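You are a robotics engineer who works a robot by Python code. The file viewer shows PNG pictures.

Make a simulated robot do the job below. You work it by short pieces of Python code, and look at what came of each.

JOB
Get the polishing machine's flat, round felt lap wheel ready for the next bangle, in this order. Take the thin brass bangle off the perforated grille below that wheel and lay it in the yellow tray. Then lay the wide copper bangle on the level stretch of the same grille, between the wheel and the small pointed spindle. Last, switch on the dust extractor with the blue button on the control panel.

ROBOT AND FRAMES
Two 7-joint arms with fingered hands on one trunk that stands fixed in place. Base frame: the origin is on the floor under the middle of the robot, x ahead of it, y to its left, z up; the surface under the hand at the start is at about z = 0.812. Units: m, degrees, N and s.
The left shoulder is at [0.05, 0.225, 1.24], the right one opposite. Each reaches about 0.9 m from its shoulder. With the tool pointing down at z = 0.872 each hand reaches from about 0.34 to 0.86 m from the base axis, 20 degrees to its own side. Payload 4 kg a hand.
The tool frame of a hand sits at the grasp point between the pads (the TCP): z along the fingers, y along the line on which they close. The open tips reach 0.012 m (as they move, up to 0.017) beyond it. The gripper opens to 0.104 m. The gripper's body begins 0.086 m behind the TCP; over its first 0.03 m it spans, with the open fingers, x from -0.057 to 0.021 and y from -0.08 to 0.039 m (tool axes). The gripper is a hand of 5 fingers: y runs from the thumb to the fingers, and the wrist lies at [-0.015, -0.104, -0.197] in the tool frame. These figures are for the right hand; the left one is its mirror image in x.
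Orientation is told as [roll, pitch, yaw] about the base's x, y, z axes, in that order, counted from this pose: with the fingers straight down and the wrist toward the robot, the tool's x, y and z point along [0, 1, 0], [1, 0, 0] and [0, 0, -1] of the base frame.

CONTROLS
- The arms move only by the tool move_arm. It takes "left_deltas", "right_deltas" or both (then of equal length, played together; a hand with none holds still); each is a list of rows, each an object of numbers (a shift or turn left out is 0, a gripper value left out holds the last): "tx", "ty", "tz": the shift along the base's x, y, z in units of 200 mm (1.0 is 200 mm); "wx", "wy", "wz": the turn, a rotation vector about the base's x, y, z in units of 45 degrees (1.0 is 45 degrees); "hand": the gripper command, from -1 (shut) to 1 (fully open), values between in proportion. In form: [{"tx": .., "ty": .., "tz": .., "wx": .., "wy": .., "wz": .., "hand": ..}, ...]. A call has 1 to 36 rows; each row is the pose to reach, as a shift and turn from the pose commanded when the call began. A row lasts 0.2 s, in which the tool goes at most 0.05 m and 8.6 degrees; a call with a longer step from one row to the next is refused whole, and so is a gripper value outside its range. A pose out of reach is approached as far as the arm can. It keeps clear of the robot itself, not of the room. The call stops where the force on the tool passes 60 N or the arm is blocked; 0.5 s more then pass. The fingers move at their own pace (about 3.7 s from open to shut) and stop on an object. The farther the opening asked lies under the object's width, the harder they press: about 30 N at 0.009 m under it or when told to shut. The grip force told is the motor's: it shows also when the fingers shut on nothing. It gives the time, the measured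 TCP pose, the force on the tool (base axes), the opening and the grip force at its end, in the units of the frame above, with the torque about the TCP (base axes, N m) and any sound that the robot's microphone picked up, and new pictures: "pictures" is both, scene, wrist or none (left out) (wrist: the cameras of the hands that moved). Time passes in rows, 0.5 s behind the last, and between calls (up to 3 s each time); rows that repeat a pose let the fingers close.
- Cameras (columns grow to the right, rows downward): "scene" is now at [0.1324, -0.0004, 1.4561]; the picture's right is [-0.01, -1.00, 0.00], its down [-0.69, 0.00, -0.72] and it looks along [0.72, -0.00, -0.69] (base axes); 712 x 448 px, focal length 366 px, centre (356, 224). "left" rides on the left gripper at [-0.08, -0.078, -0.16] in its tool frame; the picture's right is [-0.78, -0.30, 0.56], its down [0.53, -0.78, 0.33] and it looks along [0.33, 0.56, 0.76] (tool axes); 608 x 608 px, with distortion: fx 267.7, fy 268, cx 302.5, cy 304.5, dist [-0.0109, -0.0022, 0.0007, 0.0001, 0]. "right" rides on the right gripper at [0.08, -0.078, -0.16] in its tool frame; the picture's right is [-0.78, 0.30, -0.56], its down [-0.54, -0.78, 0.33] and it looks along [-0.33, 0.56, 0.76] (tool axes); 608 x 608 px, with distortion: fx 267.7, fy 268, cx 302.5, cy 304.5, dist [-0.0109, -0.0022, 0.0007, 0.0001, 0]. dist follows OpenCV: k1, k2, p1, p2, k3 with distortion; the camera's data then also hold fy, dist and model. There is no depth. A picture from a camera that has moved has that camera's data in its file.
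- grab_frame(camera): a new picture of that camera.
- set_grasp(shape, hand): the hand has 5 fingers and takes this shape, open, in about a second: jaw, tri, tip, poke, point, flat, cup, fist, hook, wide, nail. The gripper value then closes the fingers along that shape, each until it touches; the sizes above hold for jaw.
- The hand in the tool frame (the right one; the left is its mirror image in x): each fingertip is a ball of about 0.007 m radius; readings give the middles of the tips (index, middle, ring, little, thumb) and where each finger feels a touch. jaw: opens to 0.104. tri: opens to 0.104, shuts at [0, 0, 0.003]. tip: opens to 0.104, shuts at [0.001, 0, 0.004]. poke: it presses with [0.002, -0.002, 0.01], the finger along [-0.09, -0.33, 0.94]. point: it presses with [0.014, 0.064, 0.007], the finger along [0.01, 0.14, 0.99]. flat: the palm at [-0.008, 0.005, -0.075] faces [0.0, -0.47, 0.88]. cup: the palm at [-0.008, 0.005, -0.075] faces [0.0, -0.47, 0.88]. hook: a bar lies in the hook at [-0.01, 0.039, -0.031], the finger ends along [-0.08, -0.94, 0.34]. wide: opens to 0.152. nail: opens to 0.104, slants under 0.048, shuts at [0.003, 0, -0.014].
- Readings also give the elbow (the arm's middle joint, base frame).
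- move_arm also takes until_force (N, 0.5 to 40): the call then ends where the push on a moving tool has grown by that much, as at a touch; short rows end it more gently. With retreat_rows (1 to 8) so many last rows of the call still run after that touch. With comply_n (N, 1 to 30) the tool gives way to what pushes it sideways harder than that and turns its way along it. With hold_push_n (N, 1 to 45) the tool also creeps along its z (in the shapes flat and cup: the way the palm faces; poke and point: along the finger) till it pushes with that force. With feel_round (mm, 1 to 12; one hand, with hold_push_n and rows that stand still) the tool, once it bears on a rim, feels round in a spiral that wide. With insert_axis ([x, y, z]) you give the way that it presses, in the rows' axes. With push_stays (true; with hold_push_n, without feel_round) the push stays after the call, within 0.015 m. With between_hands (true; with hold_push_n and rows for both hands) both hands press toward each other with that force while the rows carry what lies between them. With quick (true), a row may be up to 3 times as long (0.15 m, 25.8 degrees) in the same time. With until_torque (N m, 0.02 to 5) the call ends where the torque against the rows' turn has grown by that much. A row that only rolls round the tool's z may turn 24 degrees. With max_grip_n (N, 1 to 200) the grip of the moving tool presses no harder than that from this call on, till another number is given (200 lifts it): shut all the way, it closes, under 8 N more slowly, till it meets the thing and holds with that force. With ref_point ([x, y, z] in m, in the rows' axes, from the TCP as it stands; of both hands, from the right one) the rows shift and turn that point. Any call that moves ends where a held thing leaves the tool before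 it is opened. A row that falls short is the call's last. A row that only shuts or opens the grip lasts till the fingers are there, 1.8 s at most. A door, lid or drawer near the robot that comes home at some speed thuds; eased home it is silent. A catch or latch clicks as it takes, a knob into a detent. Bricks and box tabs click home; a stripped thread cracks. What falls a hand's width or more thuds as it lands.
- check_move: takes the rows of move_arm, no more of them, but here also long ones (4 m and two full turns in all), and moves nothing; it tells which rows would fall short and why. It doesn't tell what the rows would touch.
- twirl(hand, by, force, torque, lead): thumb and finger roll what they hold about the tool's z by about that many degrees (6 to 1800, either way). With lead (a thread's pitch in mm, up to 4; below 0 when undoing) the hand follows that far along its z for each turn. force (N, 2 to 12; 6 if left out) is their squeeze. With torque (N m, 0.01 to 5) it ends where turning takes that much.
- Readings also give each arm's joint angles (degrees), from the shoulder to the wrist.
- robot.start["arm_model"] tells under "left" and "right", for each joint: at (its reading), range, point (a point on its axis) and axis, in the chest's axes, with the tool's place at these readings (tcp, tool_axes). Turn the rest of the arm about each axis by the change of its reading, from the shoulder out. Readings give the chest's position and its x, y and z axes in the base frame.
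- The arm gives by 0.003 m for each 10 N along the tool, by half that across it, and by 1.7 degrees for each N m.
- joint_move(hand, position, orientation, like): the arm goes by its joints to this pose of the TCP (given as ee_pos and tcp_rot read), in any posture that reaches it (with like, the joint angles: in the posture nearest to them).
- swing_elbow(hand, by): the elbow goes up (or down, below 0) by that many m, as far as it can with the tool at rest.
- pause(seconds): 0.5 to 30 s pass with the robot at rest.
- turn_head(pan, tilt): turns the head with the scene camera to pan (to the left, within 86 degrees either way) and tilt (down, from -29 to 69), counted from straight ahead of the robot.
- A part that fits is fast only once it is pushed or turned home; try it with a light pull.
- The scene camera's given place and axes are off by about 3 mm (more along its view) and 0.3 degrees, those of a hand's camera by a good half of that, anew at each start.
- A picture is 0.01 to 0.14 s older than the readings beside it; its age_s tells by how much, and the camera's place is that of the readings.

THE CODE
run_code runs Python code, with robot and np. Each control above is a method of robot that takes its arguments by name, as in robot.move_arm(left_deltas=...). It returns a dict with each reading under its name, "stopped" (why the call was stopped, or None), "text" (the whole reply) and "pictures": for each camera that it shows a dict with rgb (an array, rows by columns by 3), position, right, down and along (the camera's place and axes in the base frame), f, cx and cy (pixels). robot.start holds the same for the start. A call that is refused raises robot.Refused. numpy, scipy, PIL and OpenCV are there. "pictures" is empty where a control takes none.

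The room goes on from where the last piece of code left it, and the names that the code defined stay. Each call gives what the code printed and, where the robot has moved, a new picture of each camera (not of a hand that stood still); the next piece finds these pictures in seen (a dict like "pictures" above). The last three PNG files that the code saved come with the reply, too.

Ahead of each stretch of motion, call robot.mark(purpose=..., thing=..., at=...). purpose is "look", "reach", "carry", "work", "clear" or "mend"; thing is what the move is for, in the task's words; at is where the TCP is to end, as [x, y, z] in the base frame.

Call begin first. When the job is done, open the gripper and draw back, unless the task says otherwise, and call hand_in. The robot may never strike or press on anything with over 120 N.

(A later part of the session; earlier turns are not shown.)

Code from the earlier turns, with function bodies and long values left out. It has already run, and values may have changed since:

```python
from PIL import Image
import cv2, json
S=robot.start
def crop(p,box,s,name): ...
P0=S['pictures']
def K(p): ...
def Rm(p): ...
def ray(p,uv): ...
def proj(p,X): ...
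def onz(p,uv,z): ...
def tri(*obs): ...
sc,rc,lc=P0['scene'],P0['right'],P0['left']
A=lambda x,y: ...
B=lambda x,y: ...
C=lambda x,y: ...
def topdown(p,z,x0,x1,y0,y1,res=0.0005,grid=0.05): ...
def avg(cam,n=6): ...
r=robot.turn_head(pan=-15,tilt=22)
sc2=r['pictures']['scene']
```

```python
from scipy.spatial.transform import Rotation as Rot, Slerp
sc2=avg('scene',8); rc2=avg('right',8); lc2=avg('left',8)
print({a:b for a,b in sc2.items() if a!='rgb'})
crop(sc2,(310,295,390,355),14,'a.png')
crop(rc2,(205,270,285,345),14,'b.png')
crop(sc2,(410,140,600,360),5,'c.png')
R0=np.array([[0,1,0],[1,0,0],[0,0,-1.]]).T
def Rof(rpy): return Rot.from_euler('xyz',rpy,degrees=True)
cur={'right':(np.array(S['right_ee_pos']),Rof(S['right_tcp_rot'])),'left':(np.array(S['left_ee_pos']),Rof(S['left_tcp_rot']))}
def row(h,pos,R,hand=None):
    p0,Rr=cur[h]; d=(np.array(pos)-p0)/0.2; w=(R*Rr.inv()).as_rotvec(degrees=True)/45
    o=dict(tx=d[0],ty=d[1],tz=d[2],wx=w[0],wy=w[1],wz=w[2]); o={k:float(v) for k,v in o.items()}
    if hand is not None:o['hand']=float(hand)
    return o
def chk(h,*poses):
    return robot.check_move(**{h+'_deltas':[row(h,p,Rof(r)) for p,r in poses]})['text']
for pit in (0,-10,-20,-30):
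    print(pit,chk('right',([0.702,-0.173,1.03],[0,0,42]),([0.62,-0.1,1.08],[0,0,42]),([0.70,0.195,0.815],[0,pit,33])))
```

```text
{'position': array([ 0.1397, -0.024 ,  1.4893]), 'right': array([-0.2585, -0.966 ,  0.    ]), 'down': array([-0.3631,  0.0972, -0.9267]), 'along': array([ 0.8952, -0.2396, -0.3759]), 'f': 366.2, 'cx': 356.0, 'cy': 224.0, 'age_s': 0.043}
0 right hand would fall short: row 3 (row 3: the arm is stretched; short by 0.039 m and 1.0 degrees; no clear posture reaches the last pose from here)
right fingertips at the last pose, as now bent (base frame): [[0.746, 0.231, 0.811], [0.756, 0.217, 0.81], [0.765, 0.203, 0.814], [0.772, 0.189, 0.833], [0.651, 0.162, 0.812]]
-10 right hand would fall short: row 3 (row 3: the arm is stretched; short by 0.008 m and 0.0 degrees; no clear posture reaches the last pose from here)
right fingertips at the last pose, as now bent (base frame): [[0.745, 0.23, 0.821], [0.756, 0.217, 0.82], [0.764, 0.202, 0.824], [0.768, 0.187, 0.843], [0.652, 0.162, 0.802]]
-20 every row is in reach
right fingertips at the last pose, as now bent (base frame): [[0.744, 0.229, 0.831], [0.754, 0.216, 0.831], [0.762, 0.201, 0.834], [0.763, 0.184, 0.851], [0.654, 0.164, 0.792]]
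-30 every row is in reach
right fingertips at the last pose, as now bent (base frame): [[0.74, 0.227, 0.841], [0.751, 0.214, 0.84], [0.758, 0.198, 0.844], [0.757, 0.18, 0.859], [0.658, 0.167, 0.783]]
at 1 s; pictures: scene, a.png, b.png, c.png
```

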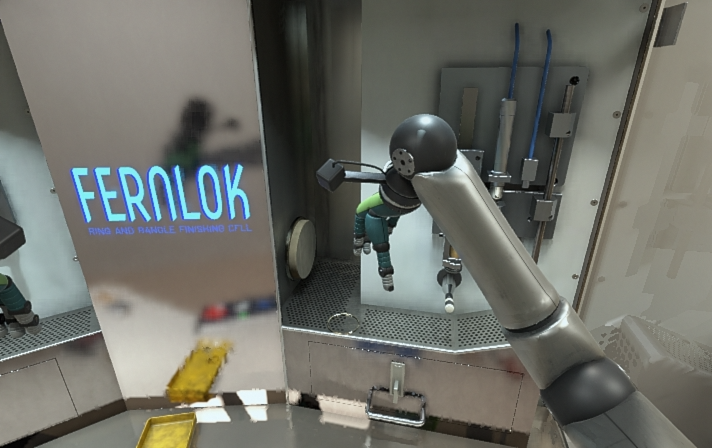

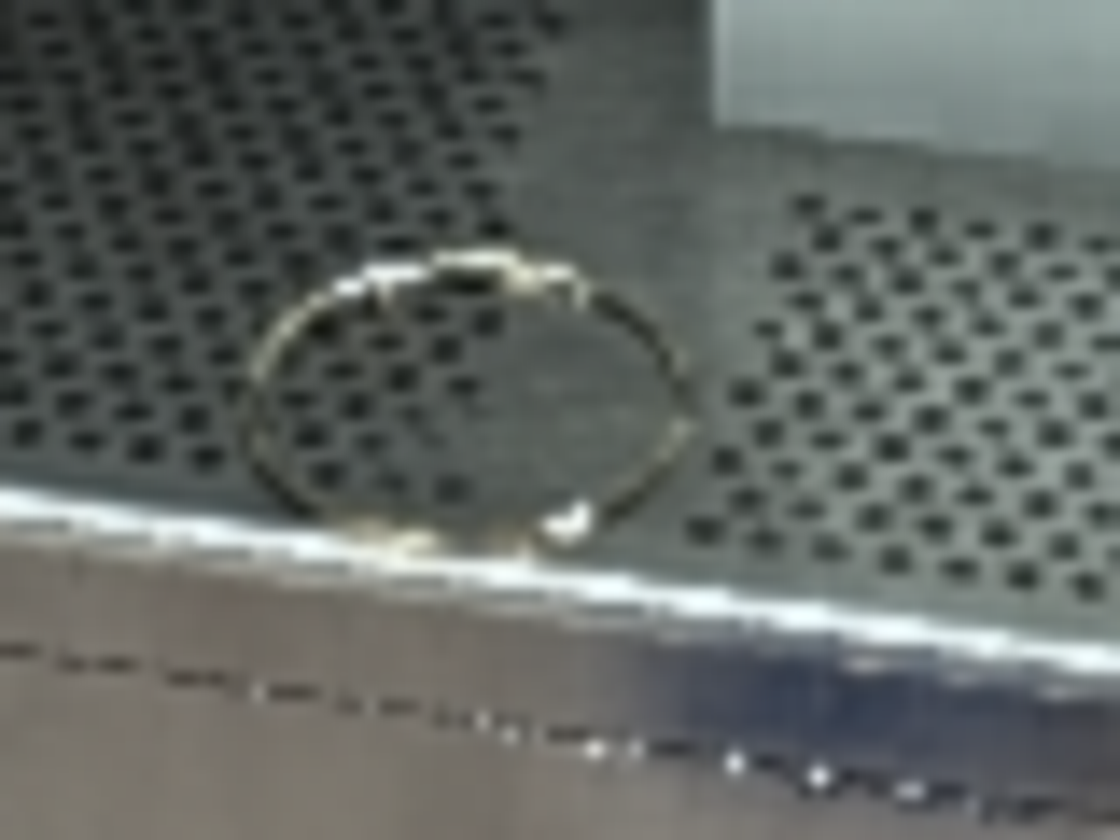

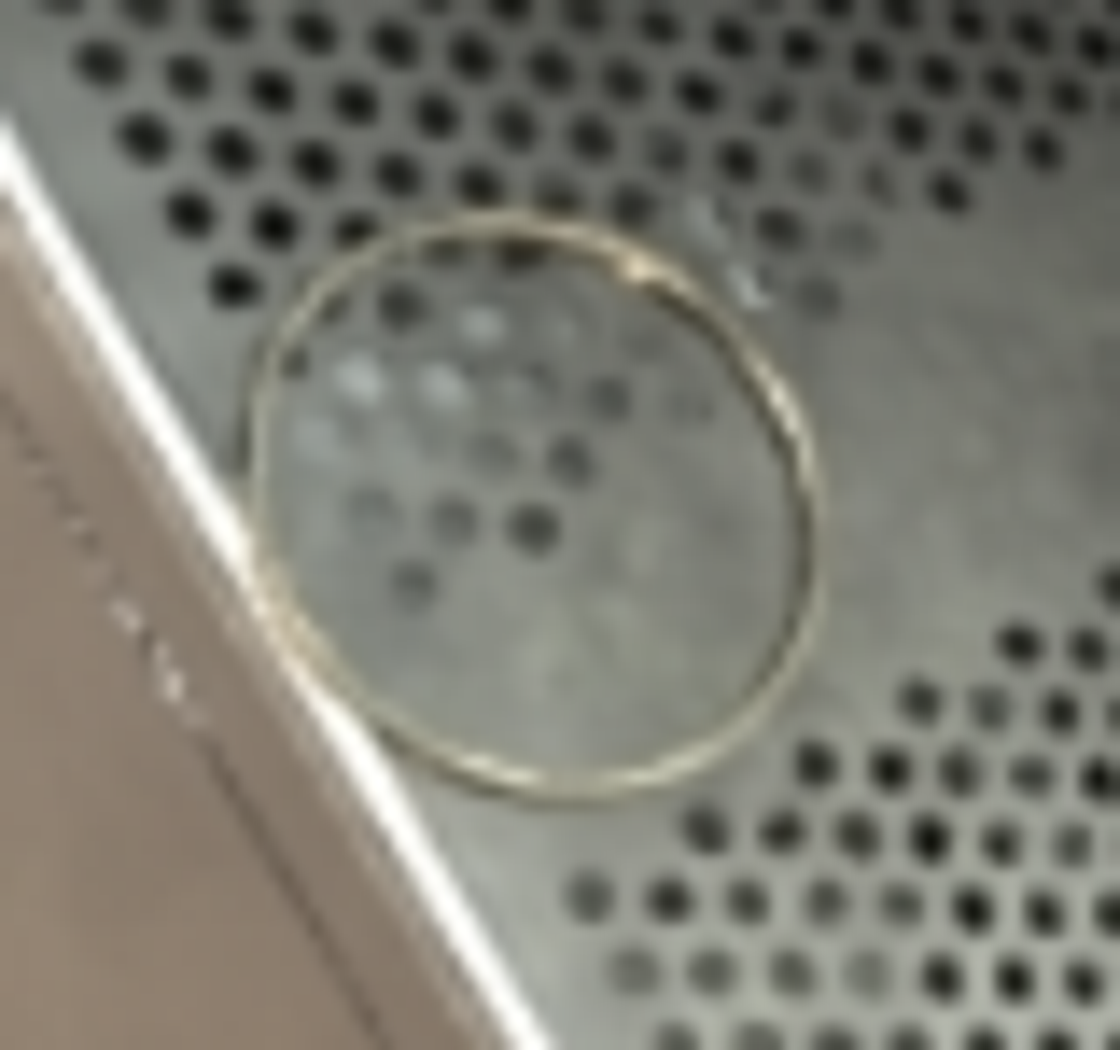

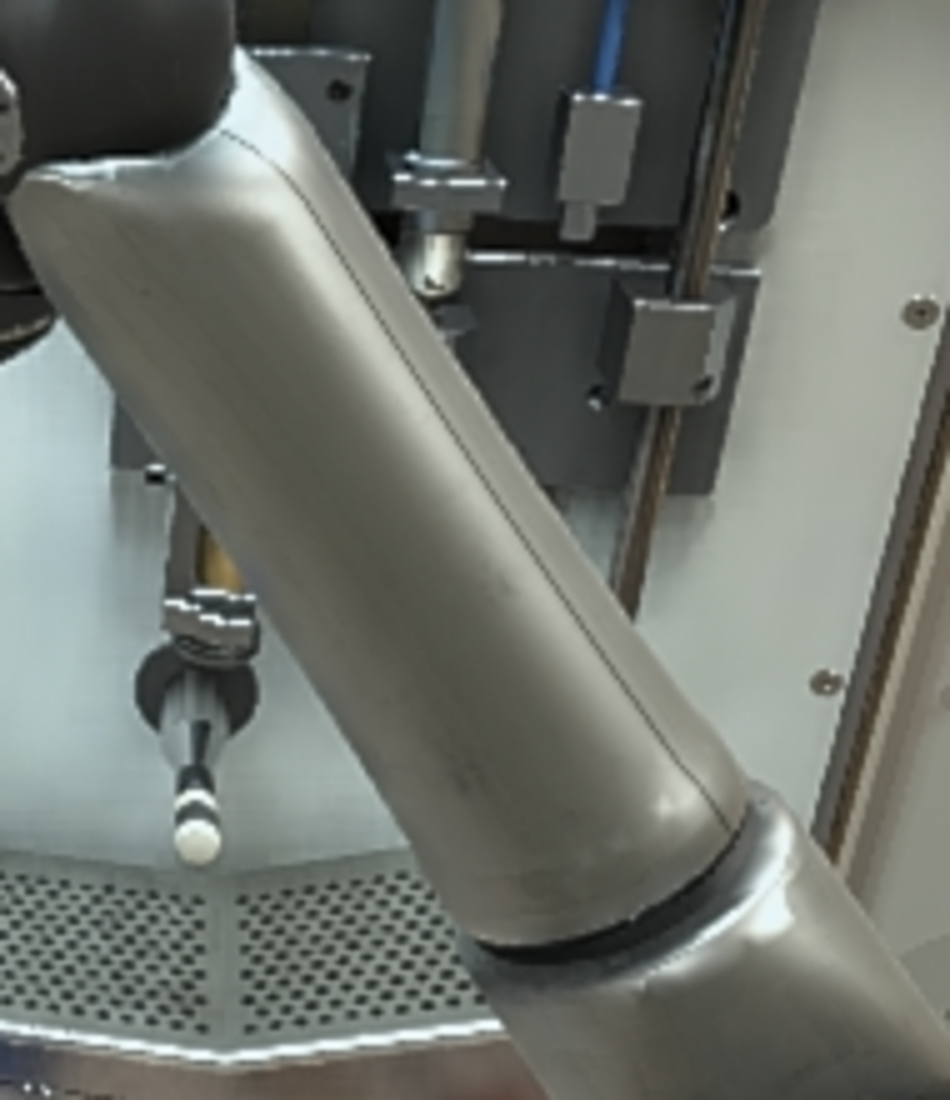

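```python
from scipy.optimize import least_squares
def U(x0,y0,s): return lambda x,y:(x0+(x+.5)/s-.5,y0+(y+.5)/s-.5)
a=U(310,295,14); b=U(205,270,14)
pairs=[((205,455),(233,287)),((705,528),(595,902)),((742,392),(815,768)),((465,386),(533,528)),((452,488),(412,583)),((726,460),(706,830))]
for u,v in pairs: print(tri((sc2,a(*u)),(rc2,b(*v))))
print('corner',tri((sc2,a(714,124)),(rc,B(510,711))))
def fitring(obs,x0,z=None):
    def res(q):
        zz=q[3] if z is None else z
        return [np.linalg.norm(onz(p,uv,zz)[:2]-q[:2])-q[2] for p,uv in obs]
    s=least_squares(res,x0); return s.x,np.round(np.array(s.fun)*1000,1)
o1=[(sc2,a(*u)) for u in [(248,395),(290,320),(380,276),(470,260),(560,270),(660,335),(692,405),(640,480),(400,535),(265,470)]]
o2=[(rc2,b(*u)) for u in [(258,450),(285,335),(380,250),(510,222),(640,262),(770,385),(822,520),(800,670),(690,765),(570,783),(450,752),(320,655)]]
print(fitring(o1+o2,[0.72,-0.15,0.03,1.033]))
for z in (1.026,1.03,1.034):
    n=np.array([0.888,-0.459,0])
    print(z,[round(onz(sc2,a(*u),z)@n,4) for u in [(0,500),(700,598),(1110,655)]],[round(onz(rc2,b(*u),z)@n,4) for u in [(0,155),(200,490),(530,1045)]])
c=U(410,140,5); d=U(260,360,4)
print('tip',tri((sc2,c(197,843)),(rc,d(330,313))))
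print('head',tri((sc2,c(166,602)),(rc,d(520,288))),tri((sc2,c(252,628)),(rc,d(575,383))))
n=np.array([0.888,-0.459,0]); dw=np.array([0.7824,-0.2053,0])@n
def onplane(p,uv,n,dd):
    o,v=ray(p,uv); return o+v*(dd-o@n)/(v@n)
print('plate',onplane(sc2,c(110,468),n,dw-0.01),onplane(sc2,(441,68),n,dw-0.01),'spindle base',onplane(sc2,c(197,690),n,dw))
crop(sc,(315,280,375,330),18,'a.png')
crop(rc2,(0,335,80,400),14,'b.png')
crop(lc2,(525,292,600,352),14,'c.png')
```

```text
(array([ 0.723 , -0.1155,  1.034 ]), [array([-0.1, -0. ]), array([0.1, 0.1])])
(array([ 0.69  , -0.1787,  1.0338]), [array([-0.2,  0. ]), array([0.2, 0.1])])
(array([ 0.7158, -0.1914,  1.035 ]), [array([-0.1,  0. ]), array([0.1, 0.1])])
(array([ 0.7144, -0.1514,  1.0449]), [array([ 0.1, -0. ]), array([-0.1, -0.1])])
(array([ 0.7074, -0.1468,  1.0338]), [array([-0.4,  0. ]), array([0.4, 0.4])])
(array([ 0.7035, -0.1852,  1.0336]), [array([-0.3,  0.1]), array([0.3, 0.2])])
corner (array([ 0.7827, -0.2061,  1.0332]), [array([-0.1,  0. ]), array([0.1, 0.1])])
(array([ 0.7225, -0.1529,  0.0308,  1.0372]), array([-0.2,  0.1, -0.1,  0.7,  1. , -0.1,  1.2,  0.2,  0.6,  0.9, -0.4,
        0.3, -0.1, -0.2, -0.8, -1. , -0.3,  0.4, -0.3, -0.9, -1. , -0.1]))
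1.026 [np.float64(0.6893), np.float64(0.69), np.float64(0.6904)] [np.float64(0.6846), np.float64(0.6846), np.float64(0.6845)]
1.03 [np.float64(0.6845), np.float64(0.6852), np.float64(0.6856)] [np.float64(0.6827), np.float64(0.6828), np.float64(0.6826)]
1.034 [np.float64(0.6797), np.float64(0.6804), np.float64(0.6808)] [np.float64(0.6809), np.float64(0.6809), np.float64(0.6807)]
tip (array([ 0.6105, -0.3158,  1.1175]), [array([-0.1,  0.1]), array([0.1, 0. ])])
head (array([ 0.6087, -0.291 ,  1.2114]), [array([-1.7,  2.2]), array([5.5, 1.2])]) (array([ 0.6002, -0.3189,  1.2036]), [array([-1.1,  1.5]), array([3.6, 0.8])])
plate [ 0.7102 -0.3231  1.2158] [ 0.7135 -0.3168  1.5002] spindle base [ 0.7004 -0.3639  1.1199]
at 1 s; pictures: a.png, b.png, c.png
```

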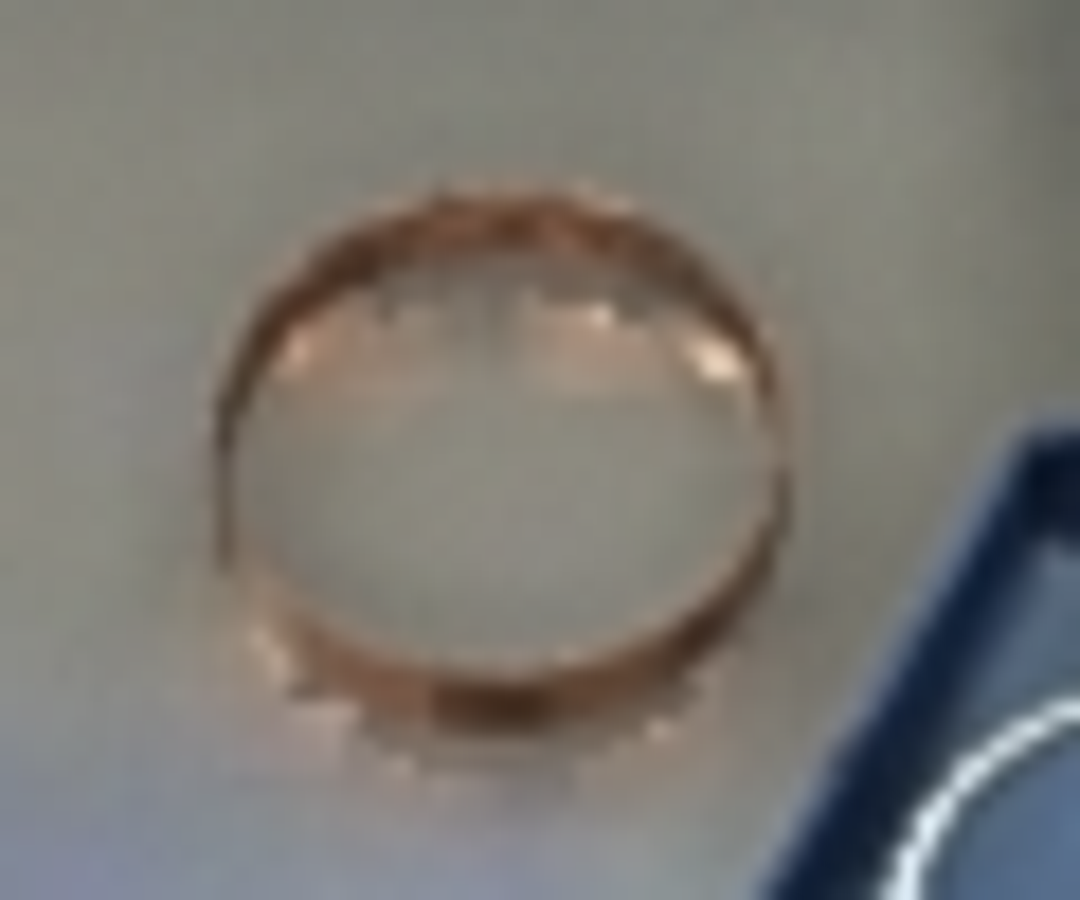

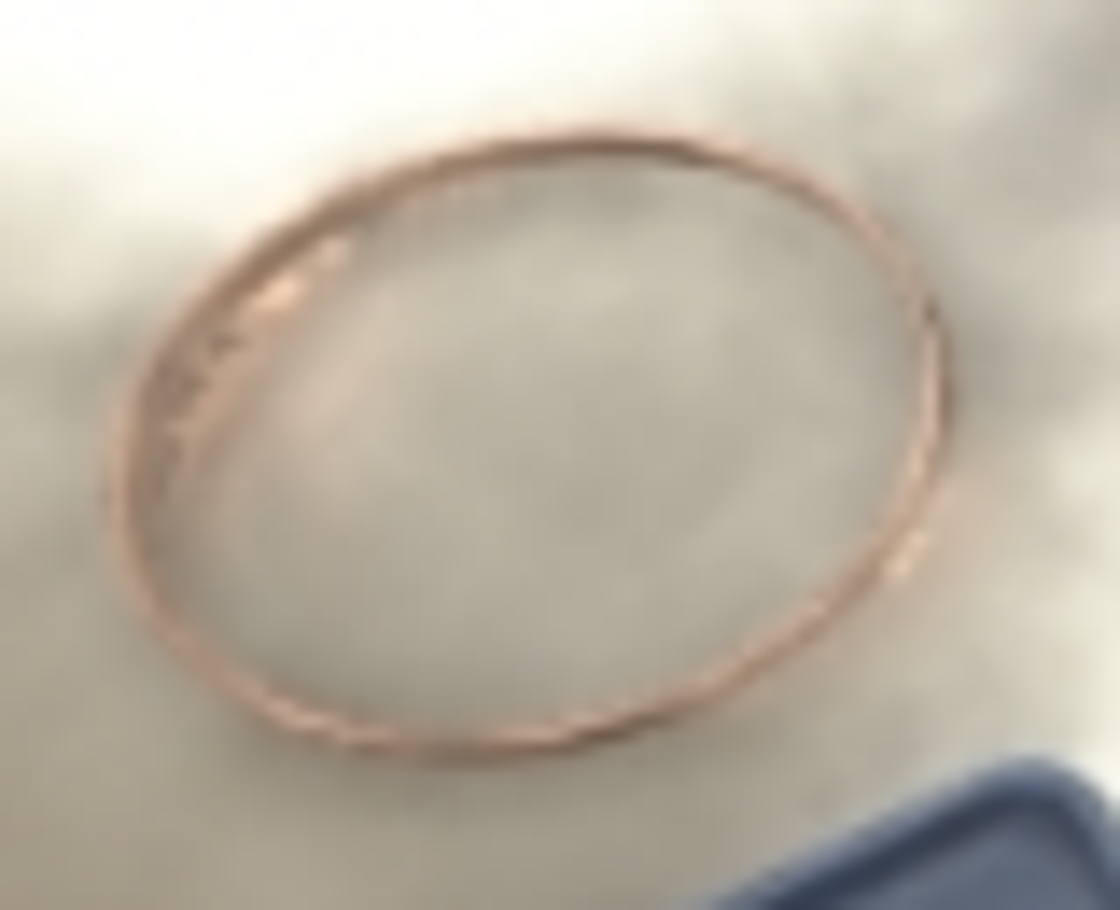

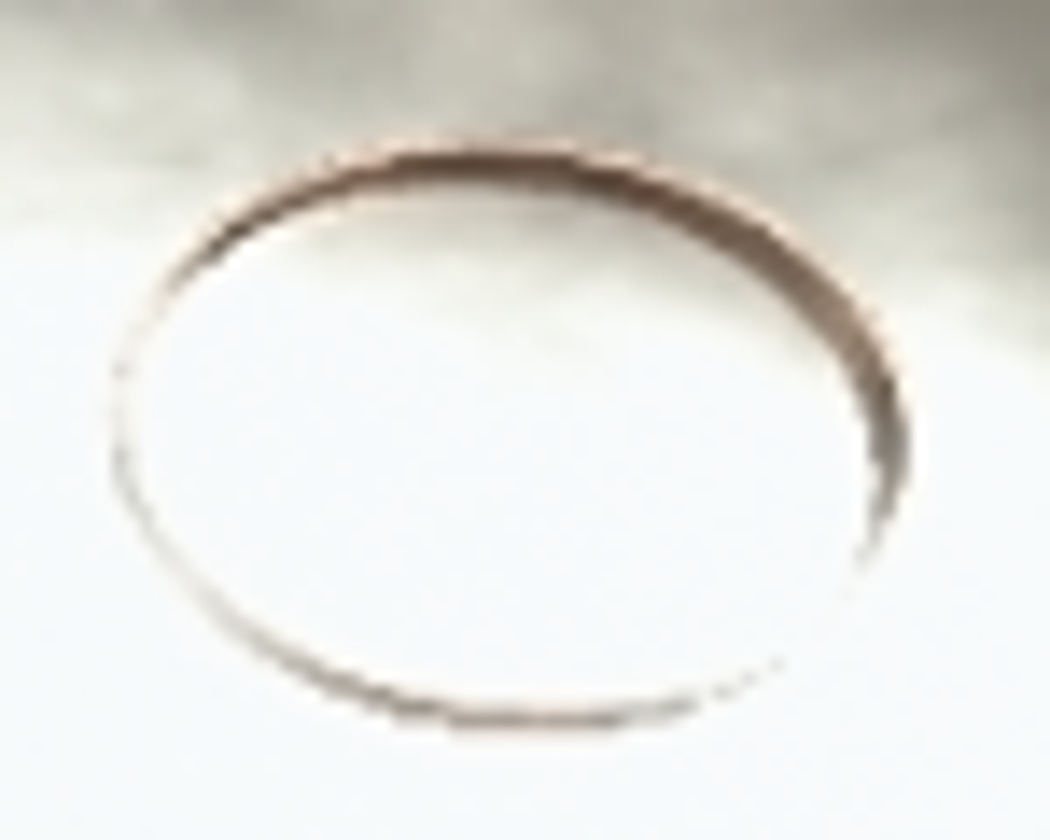

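```python
def path(h,wps,n=None,hand=None,vmax=0.035,wmax=6.0,hold=0):
    from scipy.interpolate import PchipInterpolator
    ps=[cur[h][0]]+[np.array(w[0],float) for w in wps]
    Rs=[cur[h][1]]+[Rof(w[1]) if not isinstance(w[1],Rot) else w[1] for w in wps]
    rv=np.array([(R*Rs[0].inv()).as_rotvec(degrees=True) for R in Rs]); ps=np.array(ps)
    seg=np.maximum(np.maximum(np.linalg.norm(np.diff(ps,axis=0),axis=1)/vmax,np.linalg.norm(np.diff(rv,axis=0),axis=1)/wmax),1e-3)
    s=np.r_[0,np.cumsum(seg)]
    f=PchipInterpolator(s,np.hstack([ps,rv]))
    if n is None: n=max(3,int(np.ceil(s[-1]*1.5)))
    t=np.arange(1,n+1)/n; u=(3*t**2-2*t**3)*s[-1]
    out=[]
    for q in f(u): out.append(row(h,q[:3],Rot.from_rotvec(q[3:],degrees=True)*Rs[0],hand))
    out+= [dict(out[-1]) for _ in range(hold)]
    return out,(ps[-1],Rs[-1])
def show(r,h='right'):
    print('stopped:',r['stopped'])
    other='left' if h=='right' else 'right'
    print('\n'.join(l for l in r['text'].split('\n') if not l.startswith((other+'_','chest','head'))))
def sync(r,h): cur[h]=(np.array(r[h+'_ee_pos']),cur[h][1])
def go(h,wps,n=None,hand=None,hold=0,vmax=0.035,**kw):
    rows,end=path(h,wps,n,hand,hold=hold,vmax=vmax)
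    r=robot.move_arm(**{h+'_deltas':rows},**kw)
    cur[h]=end
    if r['stopped'] or 'hold_push_n' in kw: sync(r,h)
    show(r,h); return r
op=lambda w:2*w/0.104-1
Cb=np.array([0.7225,-0.1529]); yaw=22
e=np.array([np.cos(np.radians(yaw)),np.sin(np.radians(yaw))]); ex=np.array([-e[1],e[0]])
G=Cb-0.031*e-0.003*ex
robot.mark(purpose="reach",thing="thin brass bangle",at=[G[0],G[1],1.028])
r=robot.set_grasp(shape='nail',hand='right'); print(r['right_fingertips'])
r=go('right',[([G[0]-0.01,G[1],1.12],[0,0,yaw-3]),([G[0],G[1],1.055],[0,0,yaw])],n=15,hand=op(0.015))
```

```text
[[-0.0009, 0.0586, 0.0021], [-0.0091, -0.0034, -0.0463], [-0.0245, -0.0073, -0.0537], [-0.036, -0.0084, -0.0552], [0.0, -0.0593, 0.0019]]
stopped: None
clock: 5.9
right_ee_pos: [0.6957, -0.1678, 1.053]
right_tcp_rot: [0.2, 0.1, 22.1]
right_wrist_force: [0.3, -0.1, -0.2]
right_moment: [0.03, 0.01, 0.02]
right_opening: 0.0153
right_grip_force: 0.1
right_shape: nail
right_fingertips: [[0.0024, 0.0149, -0.0146], [-0.009, -0.0052, -0.0469], [-0.0254, -0.0073, -0.0559], [-0.0356, -0.0083, -0.0621], [0.0022, -0.0164, -0.0149]]
right_joint angles: [61.1, 23.4, -34.8, 77.7, 45.1, -83.4, 6.6]
right_elbow: [0.3416, -0.3521, 1.0987]
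right joints allow a turn about the tool's z of: [120.0, -70.0]
at 6 s; pictures: scene, right
```

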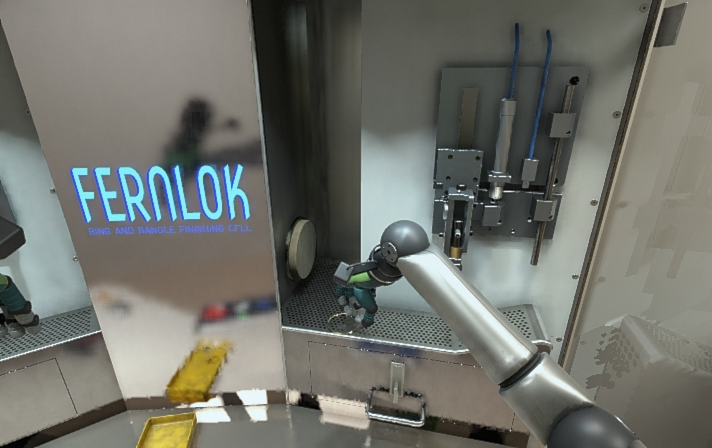

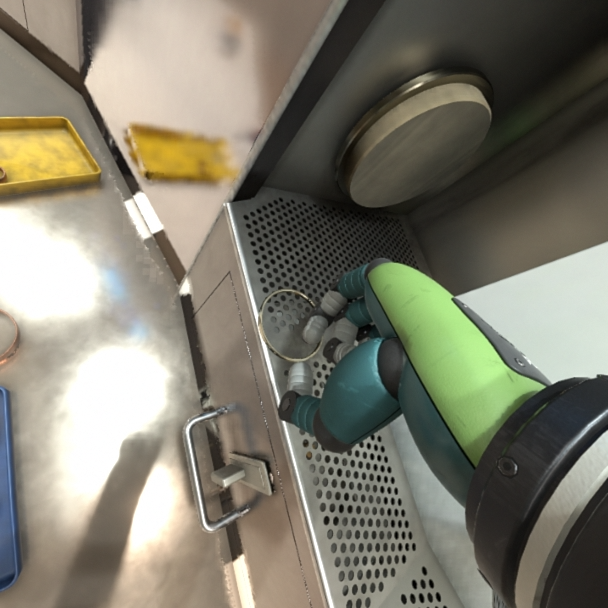

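```python
rc3=avg('right',6); sc3=avg('scene',6)
def circ(c,r,z,n=48):
    t=np.linspace(0,2*np.pi,n,endpoint=False); return np.stack([c[0]+r*np.cos(t),c[1]+r*np.sin(t),np.full(n,z)],1)
def over(p,box,s,name,*sets):
    im=np.array(Image.fromarray(p['rgb']).crop(box).resize(((box[2]-box[0])*s,(box[3]-box[1])*s),Image.BICUBIC))
    cols=[(255,0,0),(0,255,0),(0,128,255),(255,0,255)]
    for X,col in zip(sets,cols):
        for u,v in proj(p,X): cv2.circle(im,(int((u-box[0]+.5)*s),int((v-box[1]+.5)*s)),2,col,-1)
    Image.fromarray(im).save(name)
def tips(r,h='right'):
    return np.array(r[h+'_ee_pos'])+np.array(r[h+'_fingertips'])@(Rof(r[h+'_tcp_rot']).as_matrix()@R0).T
T=tips(r); print(T)
over(rc3,(240,275,370,405),8,'a.png',circ(Cb,0.031,1.037),T[[0,4]])
over(sc3,(310,280,400,350),12,'b.png',circ(Cb,0.031,1.037),T[[0,4]])
```

```text
[[ 0.7086 -0.16    1.0676]
 [ 0.6944 -0.1782  1.0999]
 [ 0.6987 -0.1942  1.1088]
 [ 0.7016 -0.2041  1.115 ]
 [ 0.6797 -0.172   1.0679]]
at 6 s; pictures: a.png, b.png
```

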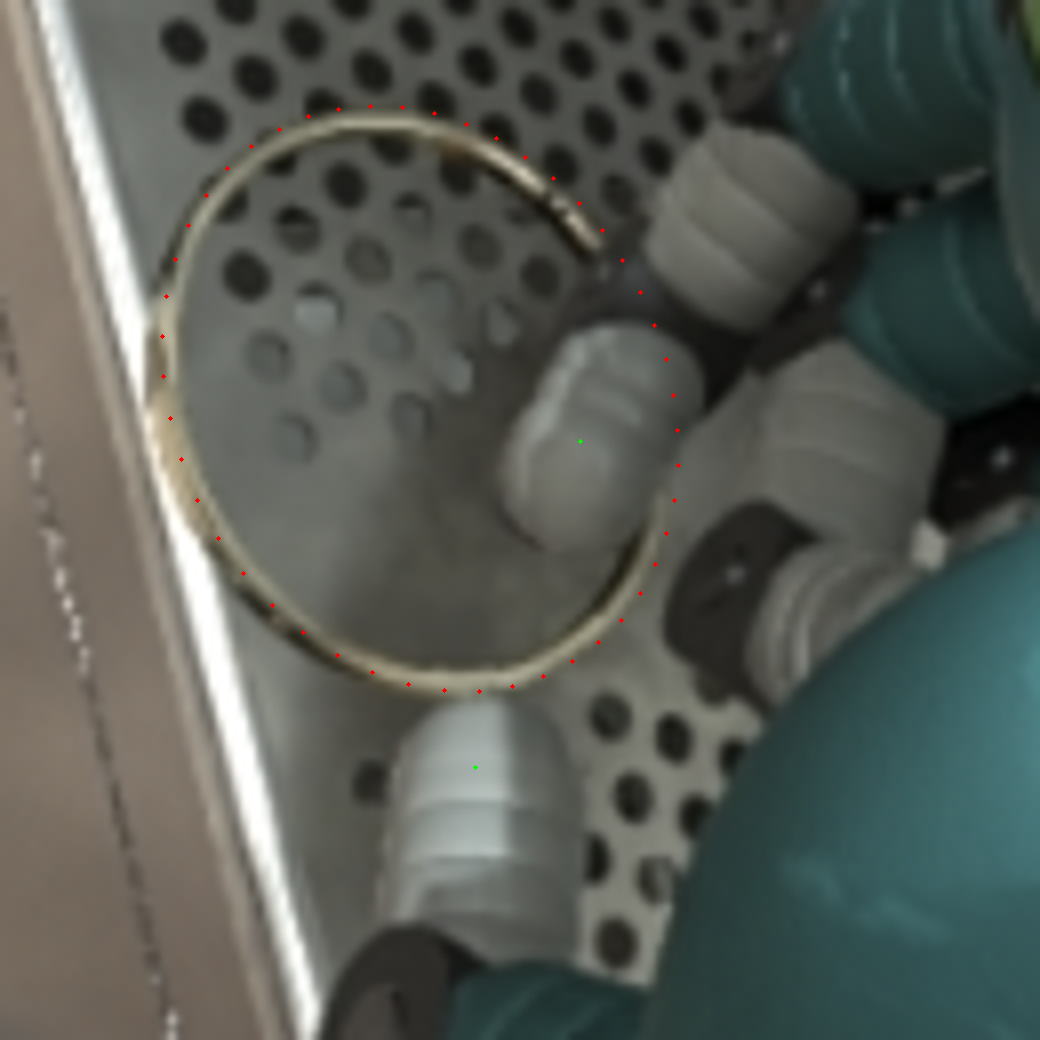

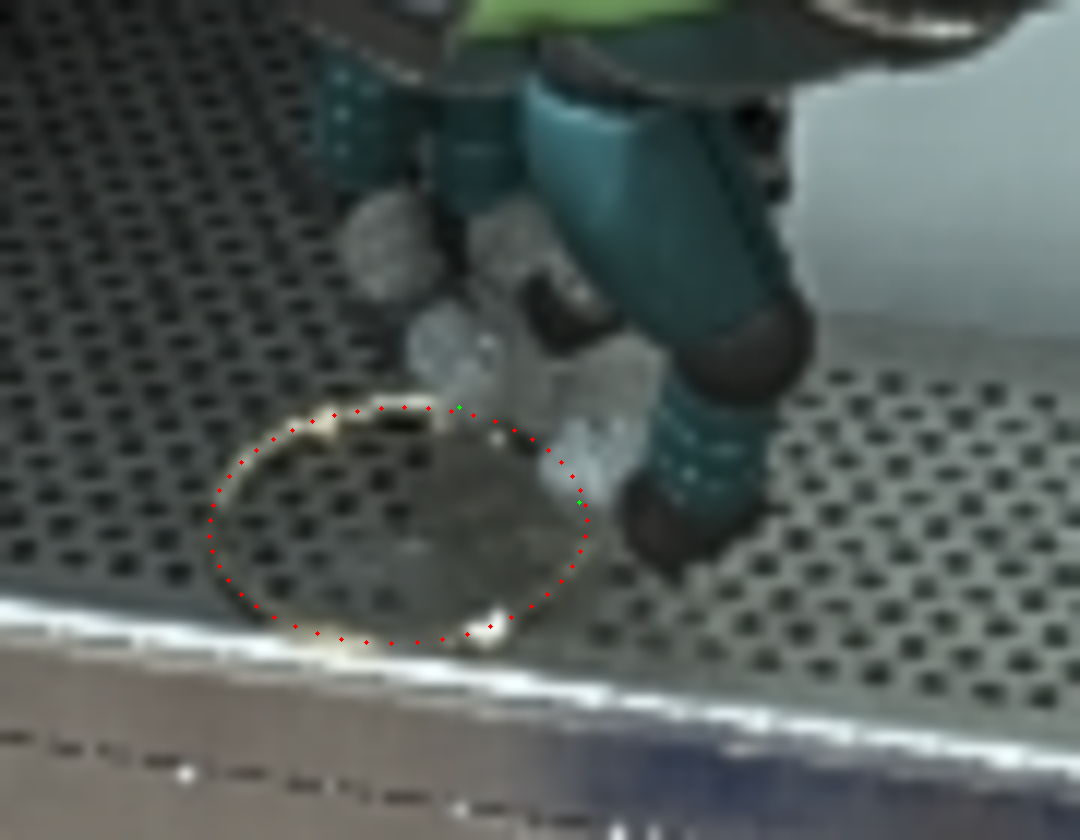

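```python
g=U(240,275,8)
o3=[(rc3,g(*u)) for u in [(170,330),(205,212),(280,143),(380,120),(470,142),(540,188),(590,237),(657,520),(620,605),(545,660),(460,680),(370,665),(290,620),(215,530),(176,430)]]
print(fitring(o2+o3,[0.72,-0.15,0.03,1.033]))
for u,v in [((205,119),(233,287)),((293,437),(412,583)),((411,415),(533,528)),((375,787),(595,902)),((608,717),(815,768)),((183,42),(190,213)),((345,185),(400,307))]:
    print(tri((rc3,g(*u)),(rc2,b(*v))))
print(tri((rc3,(225,204)),(rc,B(85,490))))
hh=U(310,280,12)
print(proj(sc3,T[[0,4]]),hh(452,350),hh(582,465))
```

```text
(array([ 0.7267, -0.154 ,  0.031 ,  1.0298]), array([ 0.1,  0.7,  0.3,  0.2, -0.4, -0.6,  0.2,  1. ,  0.3, -0.4, -0.4,
        0.4, -0.4, -0.1, -0.2, -0.1, -0.1, -0.2,  0.1,  0.1,  0.3, -0.4,
       -0.4, -0.2,  0.2,  0.1, -0.1]))
(array([ 0.7285, -0.116 ,  1.0248]), [array([-0.5, -0.2]), array([0.4, 0. ])])
(array([ 0.71  , -0.1472,  1.029 ]), [array([-0.4, -0.4]), array([0.3, 0.2])])
(array([ 0.7227, -0.1541,  1.0296]), [array([-0.1, -0.2]), array([0.1, 0.1])])
(array([ 0.6945, -0.1801,  1.0246]), [array([-0. ,  0.6]), array([-0.1, -0.3])])
(array([ 0.7195, -0.1929,  1.0283]), [array([0. , 0.2]), array([-0. , -0.1])])
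(array([ 0.7327, -0.1081,  1.0246]), [array([-0.4, -0.1]), array([0.2, 0. ])])
(array([ 0.7375, -0.1309,  1.0256]), [array([-0.4, -0.3]), array([0.3, 0.1])])
(array([ 0.7577, -0.0318,  1.0175]), [array([0.2, 0. ]), array([-0.1,  0. ])])
[[347.7596 313.4841]
 [357.7705 321.4152]] (347.2083333333333, 308.7083333333333) (358.0416666666667, 318.2916666666667)
at 6 s; pictures: none, as the robot has not moved
```

```python
Cb=np.array([0.7263,-0.154])
G=Cb-0.031*e-0.0023*ex+0.0005*e
robot.mark(purpose="reach",thing="thin brass bangle",at=[G[0],G[1],1.018])
r=go('right',[([G[0],G[1],1.035],[0,0,yaw]),([G[0],G[1],1.010],[0,0,yaw])],n=14,until_force=2.5,pictures='wrist')
T=tips(r); print(T[[0,4]])
over(r['pictures']['right'],(240,255,380,405),7,'a.png',circ(Cb,0.031,1.030),T[[0,4]])
```

```text
stopped: stopped in row 13 (right hand): the force on the tool changed by as much as was asked; the commanded pose now lies on the row's line, as far along as the tool got
clock: 9.1
right_ee_pos: [0.6995, -0.1689, 1.0161]
right_tcp_rot: [0.2, 0.0, 22.1]
right_wrist_force: [0.8, 0.4, 3.2]
right_moment: [0.01, -0.01, 0.0]
right_opening: 0.0144
right_grip_force: 0.0
right_shape: nail
right_fingertips: [[0.0024, 0.0149, -0.0146], [-0.009, -0.0052, -0.0469], [-0.0254, -0.0073, -0.0559], [-0.0356, -0.0083, -0.0621], [0.0022, -0.0164, -0.0149]]
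right_touch: [[0.0057, 0.0119, -0.007], -, -, -, -]
right_joint angles: [57.9, 23.2, -35.4, 76.4, 43.8, -79.2, 5.6]
right_elbow: [0.3351, -0.3526, 1.0793]
right joints allow a turn about the tool's z of: [120.0, -70.0]
stopped in row 13 (right hand): the force on the tool changed by as much as was asked; the commanded pose now lies on the row's line, as far along as the tool got
[[ 0.7124 -0.1611  1.0307]
 [ 0.6835 -0.1731  1.031 ]]
at 9 s; pictures: scene, right, a.png
```

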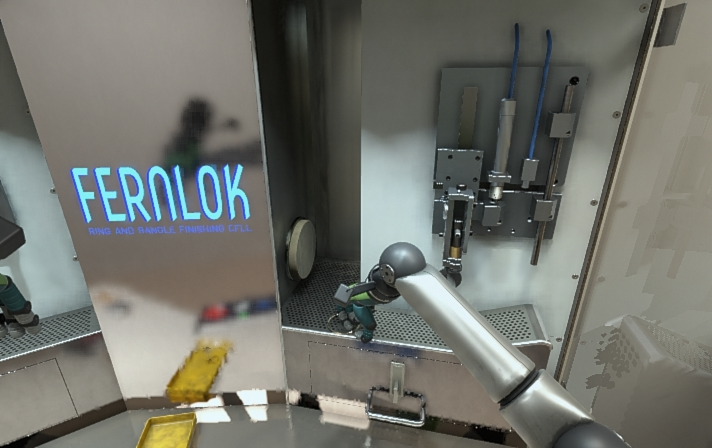

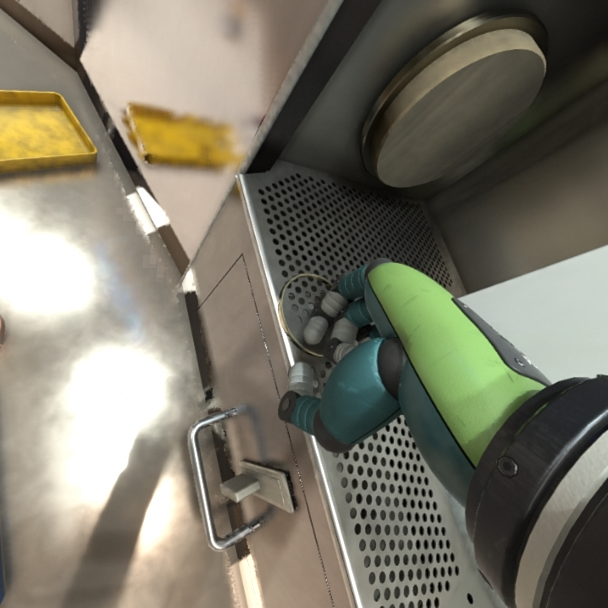

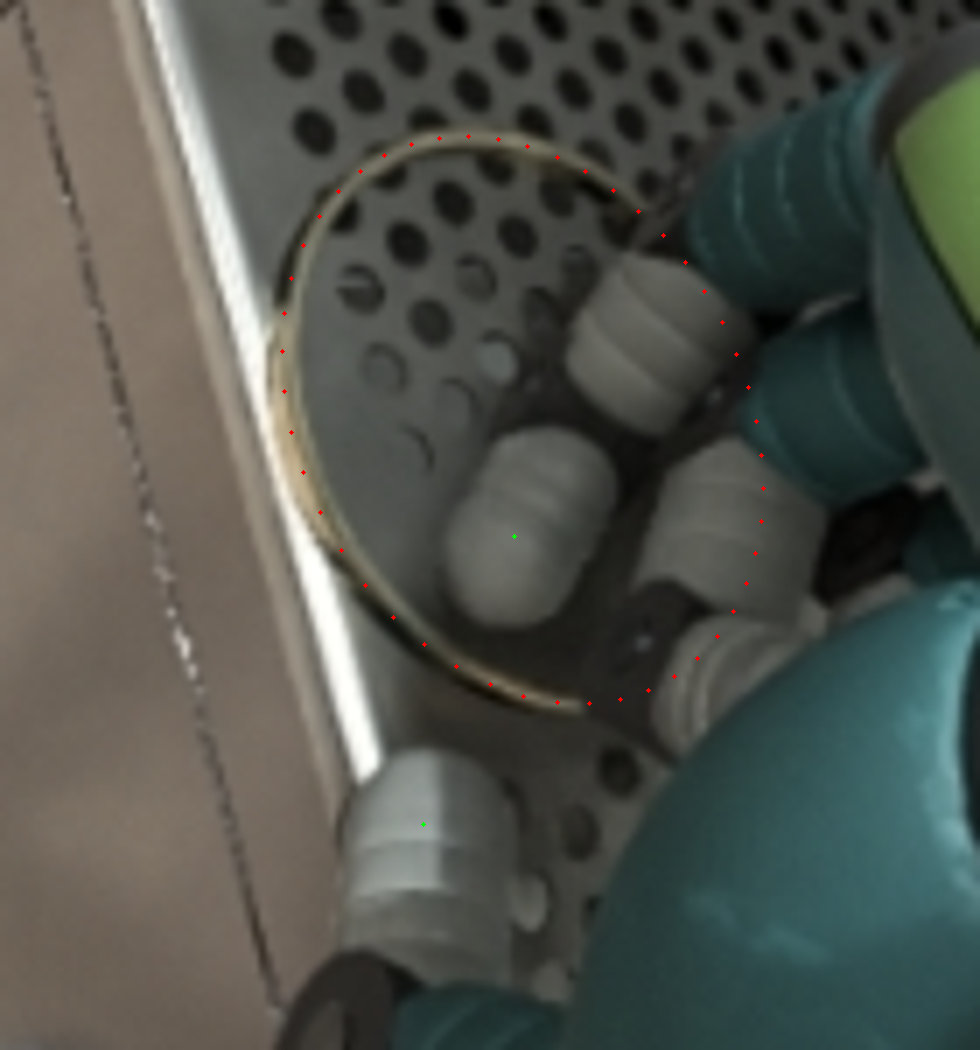

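```python
r=robot.move_arm(right_deltas=[{'hand':-1}]*2,max_grip_n=5,hold_push_n=3,pictures='wrist'); show(r); sync(r,'right')
crop(r['pictures']['right'],(240,255,380,405),6,'a.png')
if r['right_grip_force']>3:
    p=cur['right'][0]+[0,0,0.03]
    robot.mark(purpose="carry",thing="thin brass bangle",at=list(p))
    r=go('right',[(p,[0,0,yaw])],n=6,pictures='wrist')
    crop(r['pictures']['right'],(240,255,380,405),6,'b.png')
```

```text
stopped: None
clock: 10.6
right_ee_pos: [0.6994, -0.1688, 1.016]
right_tcp_rot: [0.2, 0.0, 22.1]
right_wrist_force: [0.7, -0.5, 1.6]
right_mean force: [0.33, -0.01, 2.12]
right_moment: [0.0, -0.05, 0.0]
right_opening: 0.0
right_grip_force: 4.5
right_shape: nail
right_fingertips: [[0.0041, 0.0041, -0.0136], [-0.0089, -0.0038, -0.0499], [-0.0244, -0.0066, -0.0573], [-0.0354, -0.0081, -0.064], [0.0026, -0.0089, -0.0149]]
right_touch: [[0.0037, 0.0005, -0.0089], -, -, -, [0.002, -0.003, -0.0105]]
right_joint angles: [57.9, 23.2, -35.4, 76.3, 43.8, -79.2, 5.6]
right_elbow: [0.3351, -0.3526, 1.0793]
right joints allow a turn about the tool's z of: [120.0, -70.0]
stopped: None
clock: 12.1
right_ee_pos: [0.699, -0.1689, 1.0439]
right_tcp_rot: [0.2, 0.0, 22.1]
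right_wrist_force: [0.3, 0.5, -0.6]
right_moment: [0.01, 0.0, 0.01]
right_opening: 0.0
right_grip_force: 5.2
right_shape: nail
right_fingertips: [[0.004, 0.0033, -0.0137], [-0.0091, -0.0035, -0.0565], [-0.025, -0.0049, -0.0643], [-0.0371, -0.0057, -0.0695], [0.0026, -0.0092, -0.0144]]
right_touch: [[-0.0006, -0.001, -0.0089], -, -, -, [0.0004, -0.0032, -0.0079]]
right_joint angles: [60.5, 23.0, -34.8, 76.7, 44.6, -82.2, 6.0]
right_elbow: [0.3424, -0.3498, 1.0932]
right joints allow a turn about the tool's z of: [90.0, -70.0]
at 12 s; pictures: scene, right, a.png, b.png
```

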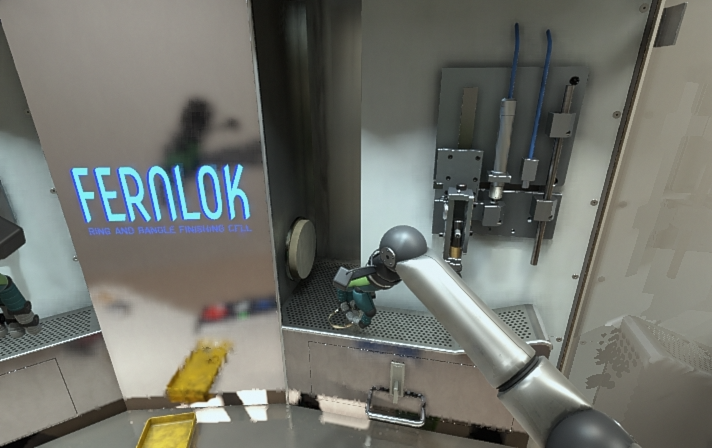

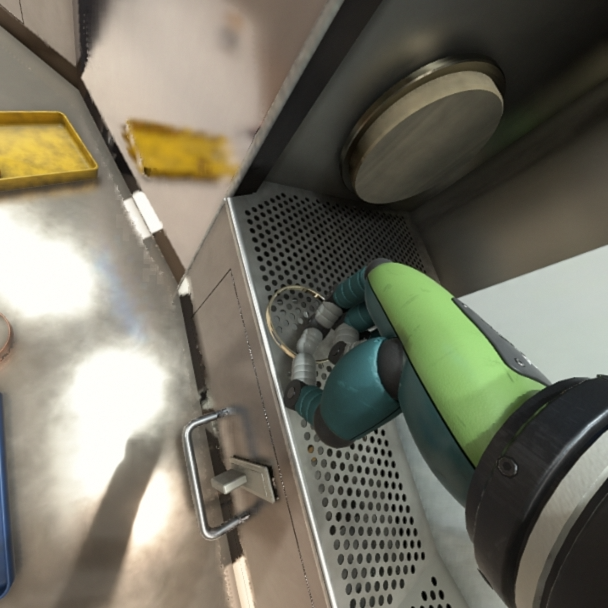

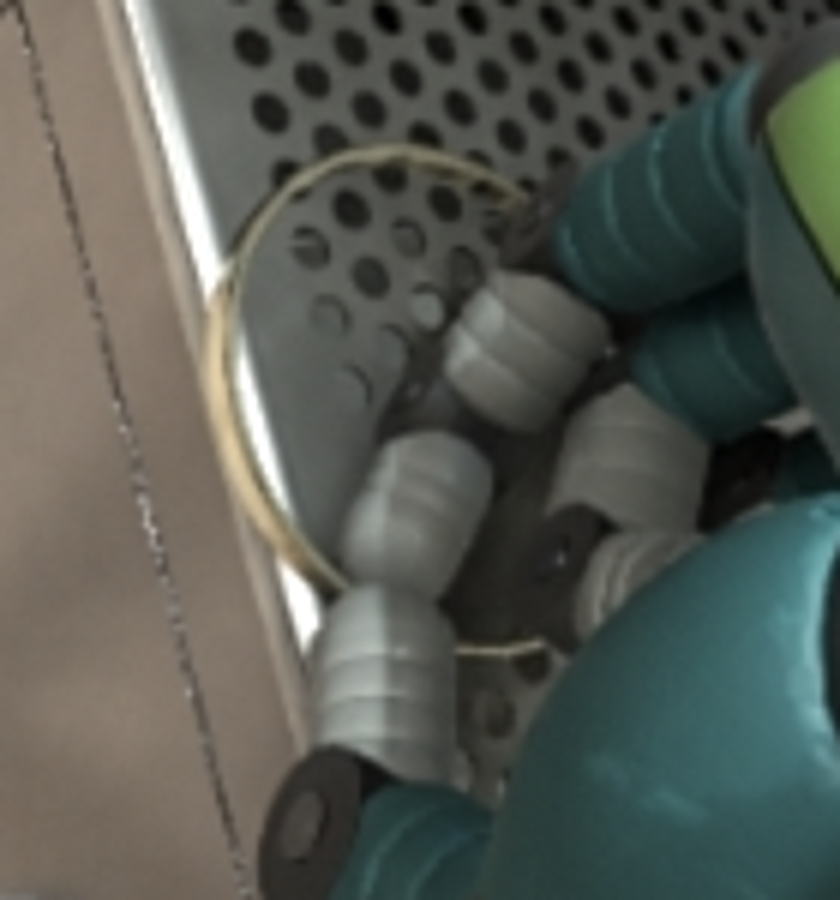

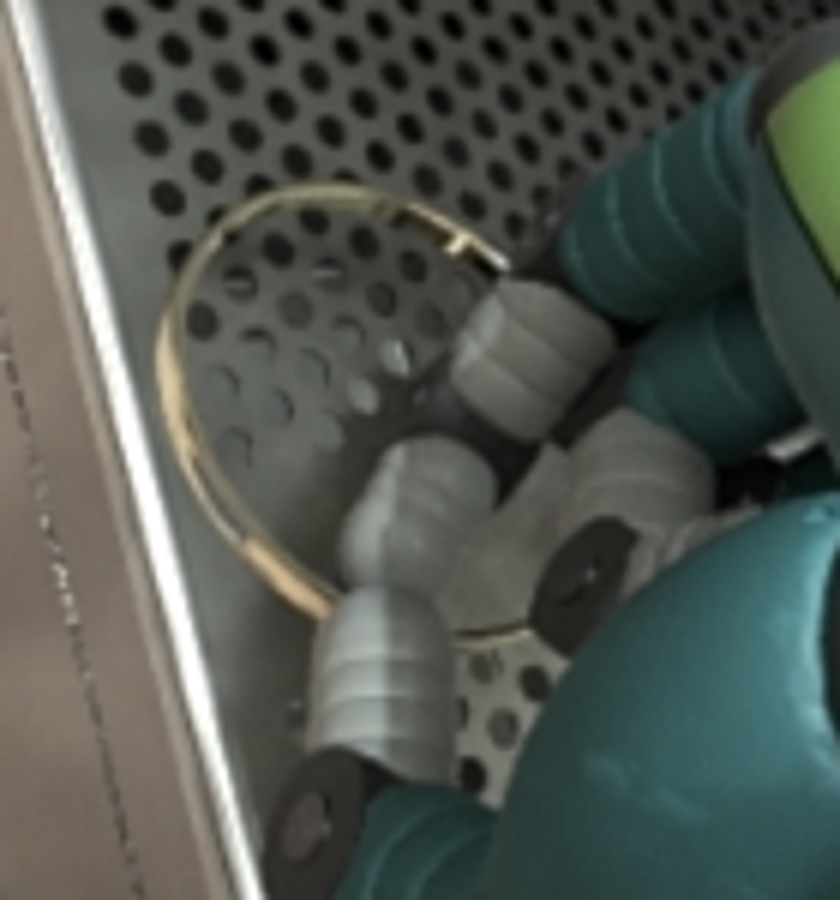

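```python
rc4=avg('right',4); sc4=avg('scene',6)
def ring3(q,rad,n=360):
    t=np.linspace(0,2*np.pi,n,endpoint=False)
    return q[:3]+Rot.from_rotvec([q[3],q[4],0]).apply(np.stack([rad*np.cos(t),rad*np.sin(t),0*t],1))
def fit3(obs,q0,rad):
    def res(q):
        nn=Rot.from_rotvec([q[3],q[4],0]).apply([0,0,1])
        return [np.linalg.norm(onplane(p,uv,nn,nn@q[:3])-q[:3])-rad for p,uv in obs]
    s=least_squares(res,q0,x_scale=[1,1,1,30,30],xtol=1e-12,ftol=1e-12,gtol=1e-14); return s.x,np.round(np.array(s.fun)*1000,2)
k=U(240,255,6)
o4=[(rc4,k(*u)) for u in [(325,605),(255,540),(200,460),(170,370),(185,290),(225,230),(280,195),(340,190),(420,210),(500,262),(470,643),(520,634)]]
q,res=fit3(o4,[0.722,-0.154,1.045,0,0.2],0.031); print(q,np.degrees(q[3:]),res,ring3(q,0.031)[:,2].min(),ring3(q,0.031)[:,2].max())
over(rc4,(240,255,380,405),6,'a.png',ring3(q,0.031,40))
over(sc4,(310,280,400,350),12,'b.png',ring3(q,0.031,40),tips(r)[[0,4]])
crop(rc3,(0,90,140,220),7,'c.png')
L=U(340,230,4); E=U(0,160,5)
print(tri((lc,L(141,219)),(rc,E(95,124)),(rc3,(66,117))),tri((lc,L(301,145)),(rc,E(333,317)),(rc3,(100,172))))
for u in [(141,219),(301,145),(440,437),(252,500)]: print(onz(lc,L(*u),0.832))
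for u in [(337,347),(295,432)]: print(onz(lc,L(*u),0.817))
```

```text
[ 0.7204 -0.1556  1.0521 -0.1635  0.0876] [-9.3675  5.0214] [ 0.21 -0.35 -0.07  0.57 -0.22 -0.36  0.2   0.06  0.07 -0.11 -0.14  0.11] 1.0463969529563788 1.0578321283210044
(array([0.7765, 0.251 , 0.8334]), [array([0.2, 0.2]), array([ 0.6, -0.8]), array([-0.8,  0.4])]) (array([0.7667, 0.1607, 0.832 ]), [array([0.5, 0.5]), array([ 0.4, -0.8]), array([-0.,  0.])])
[0.7779 0.2514 0.832 ]
[0.7683 0.1611 0.832 ]
[0.6017 0.178  0.832 ]
[0.6106 0.2649 0.832 ]
[0.6662 0.1968 0.817 ]
[0.6365 0.2338 0.817 ]
at 12 s; pictures: a.png, b.png, c.png
```

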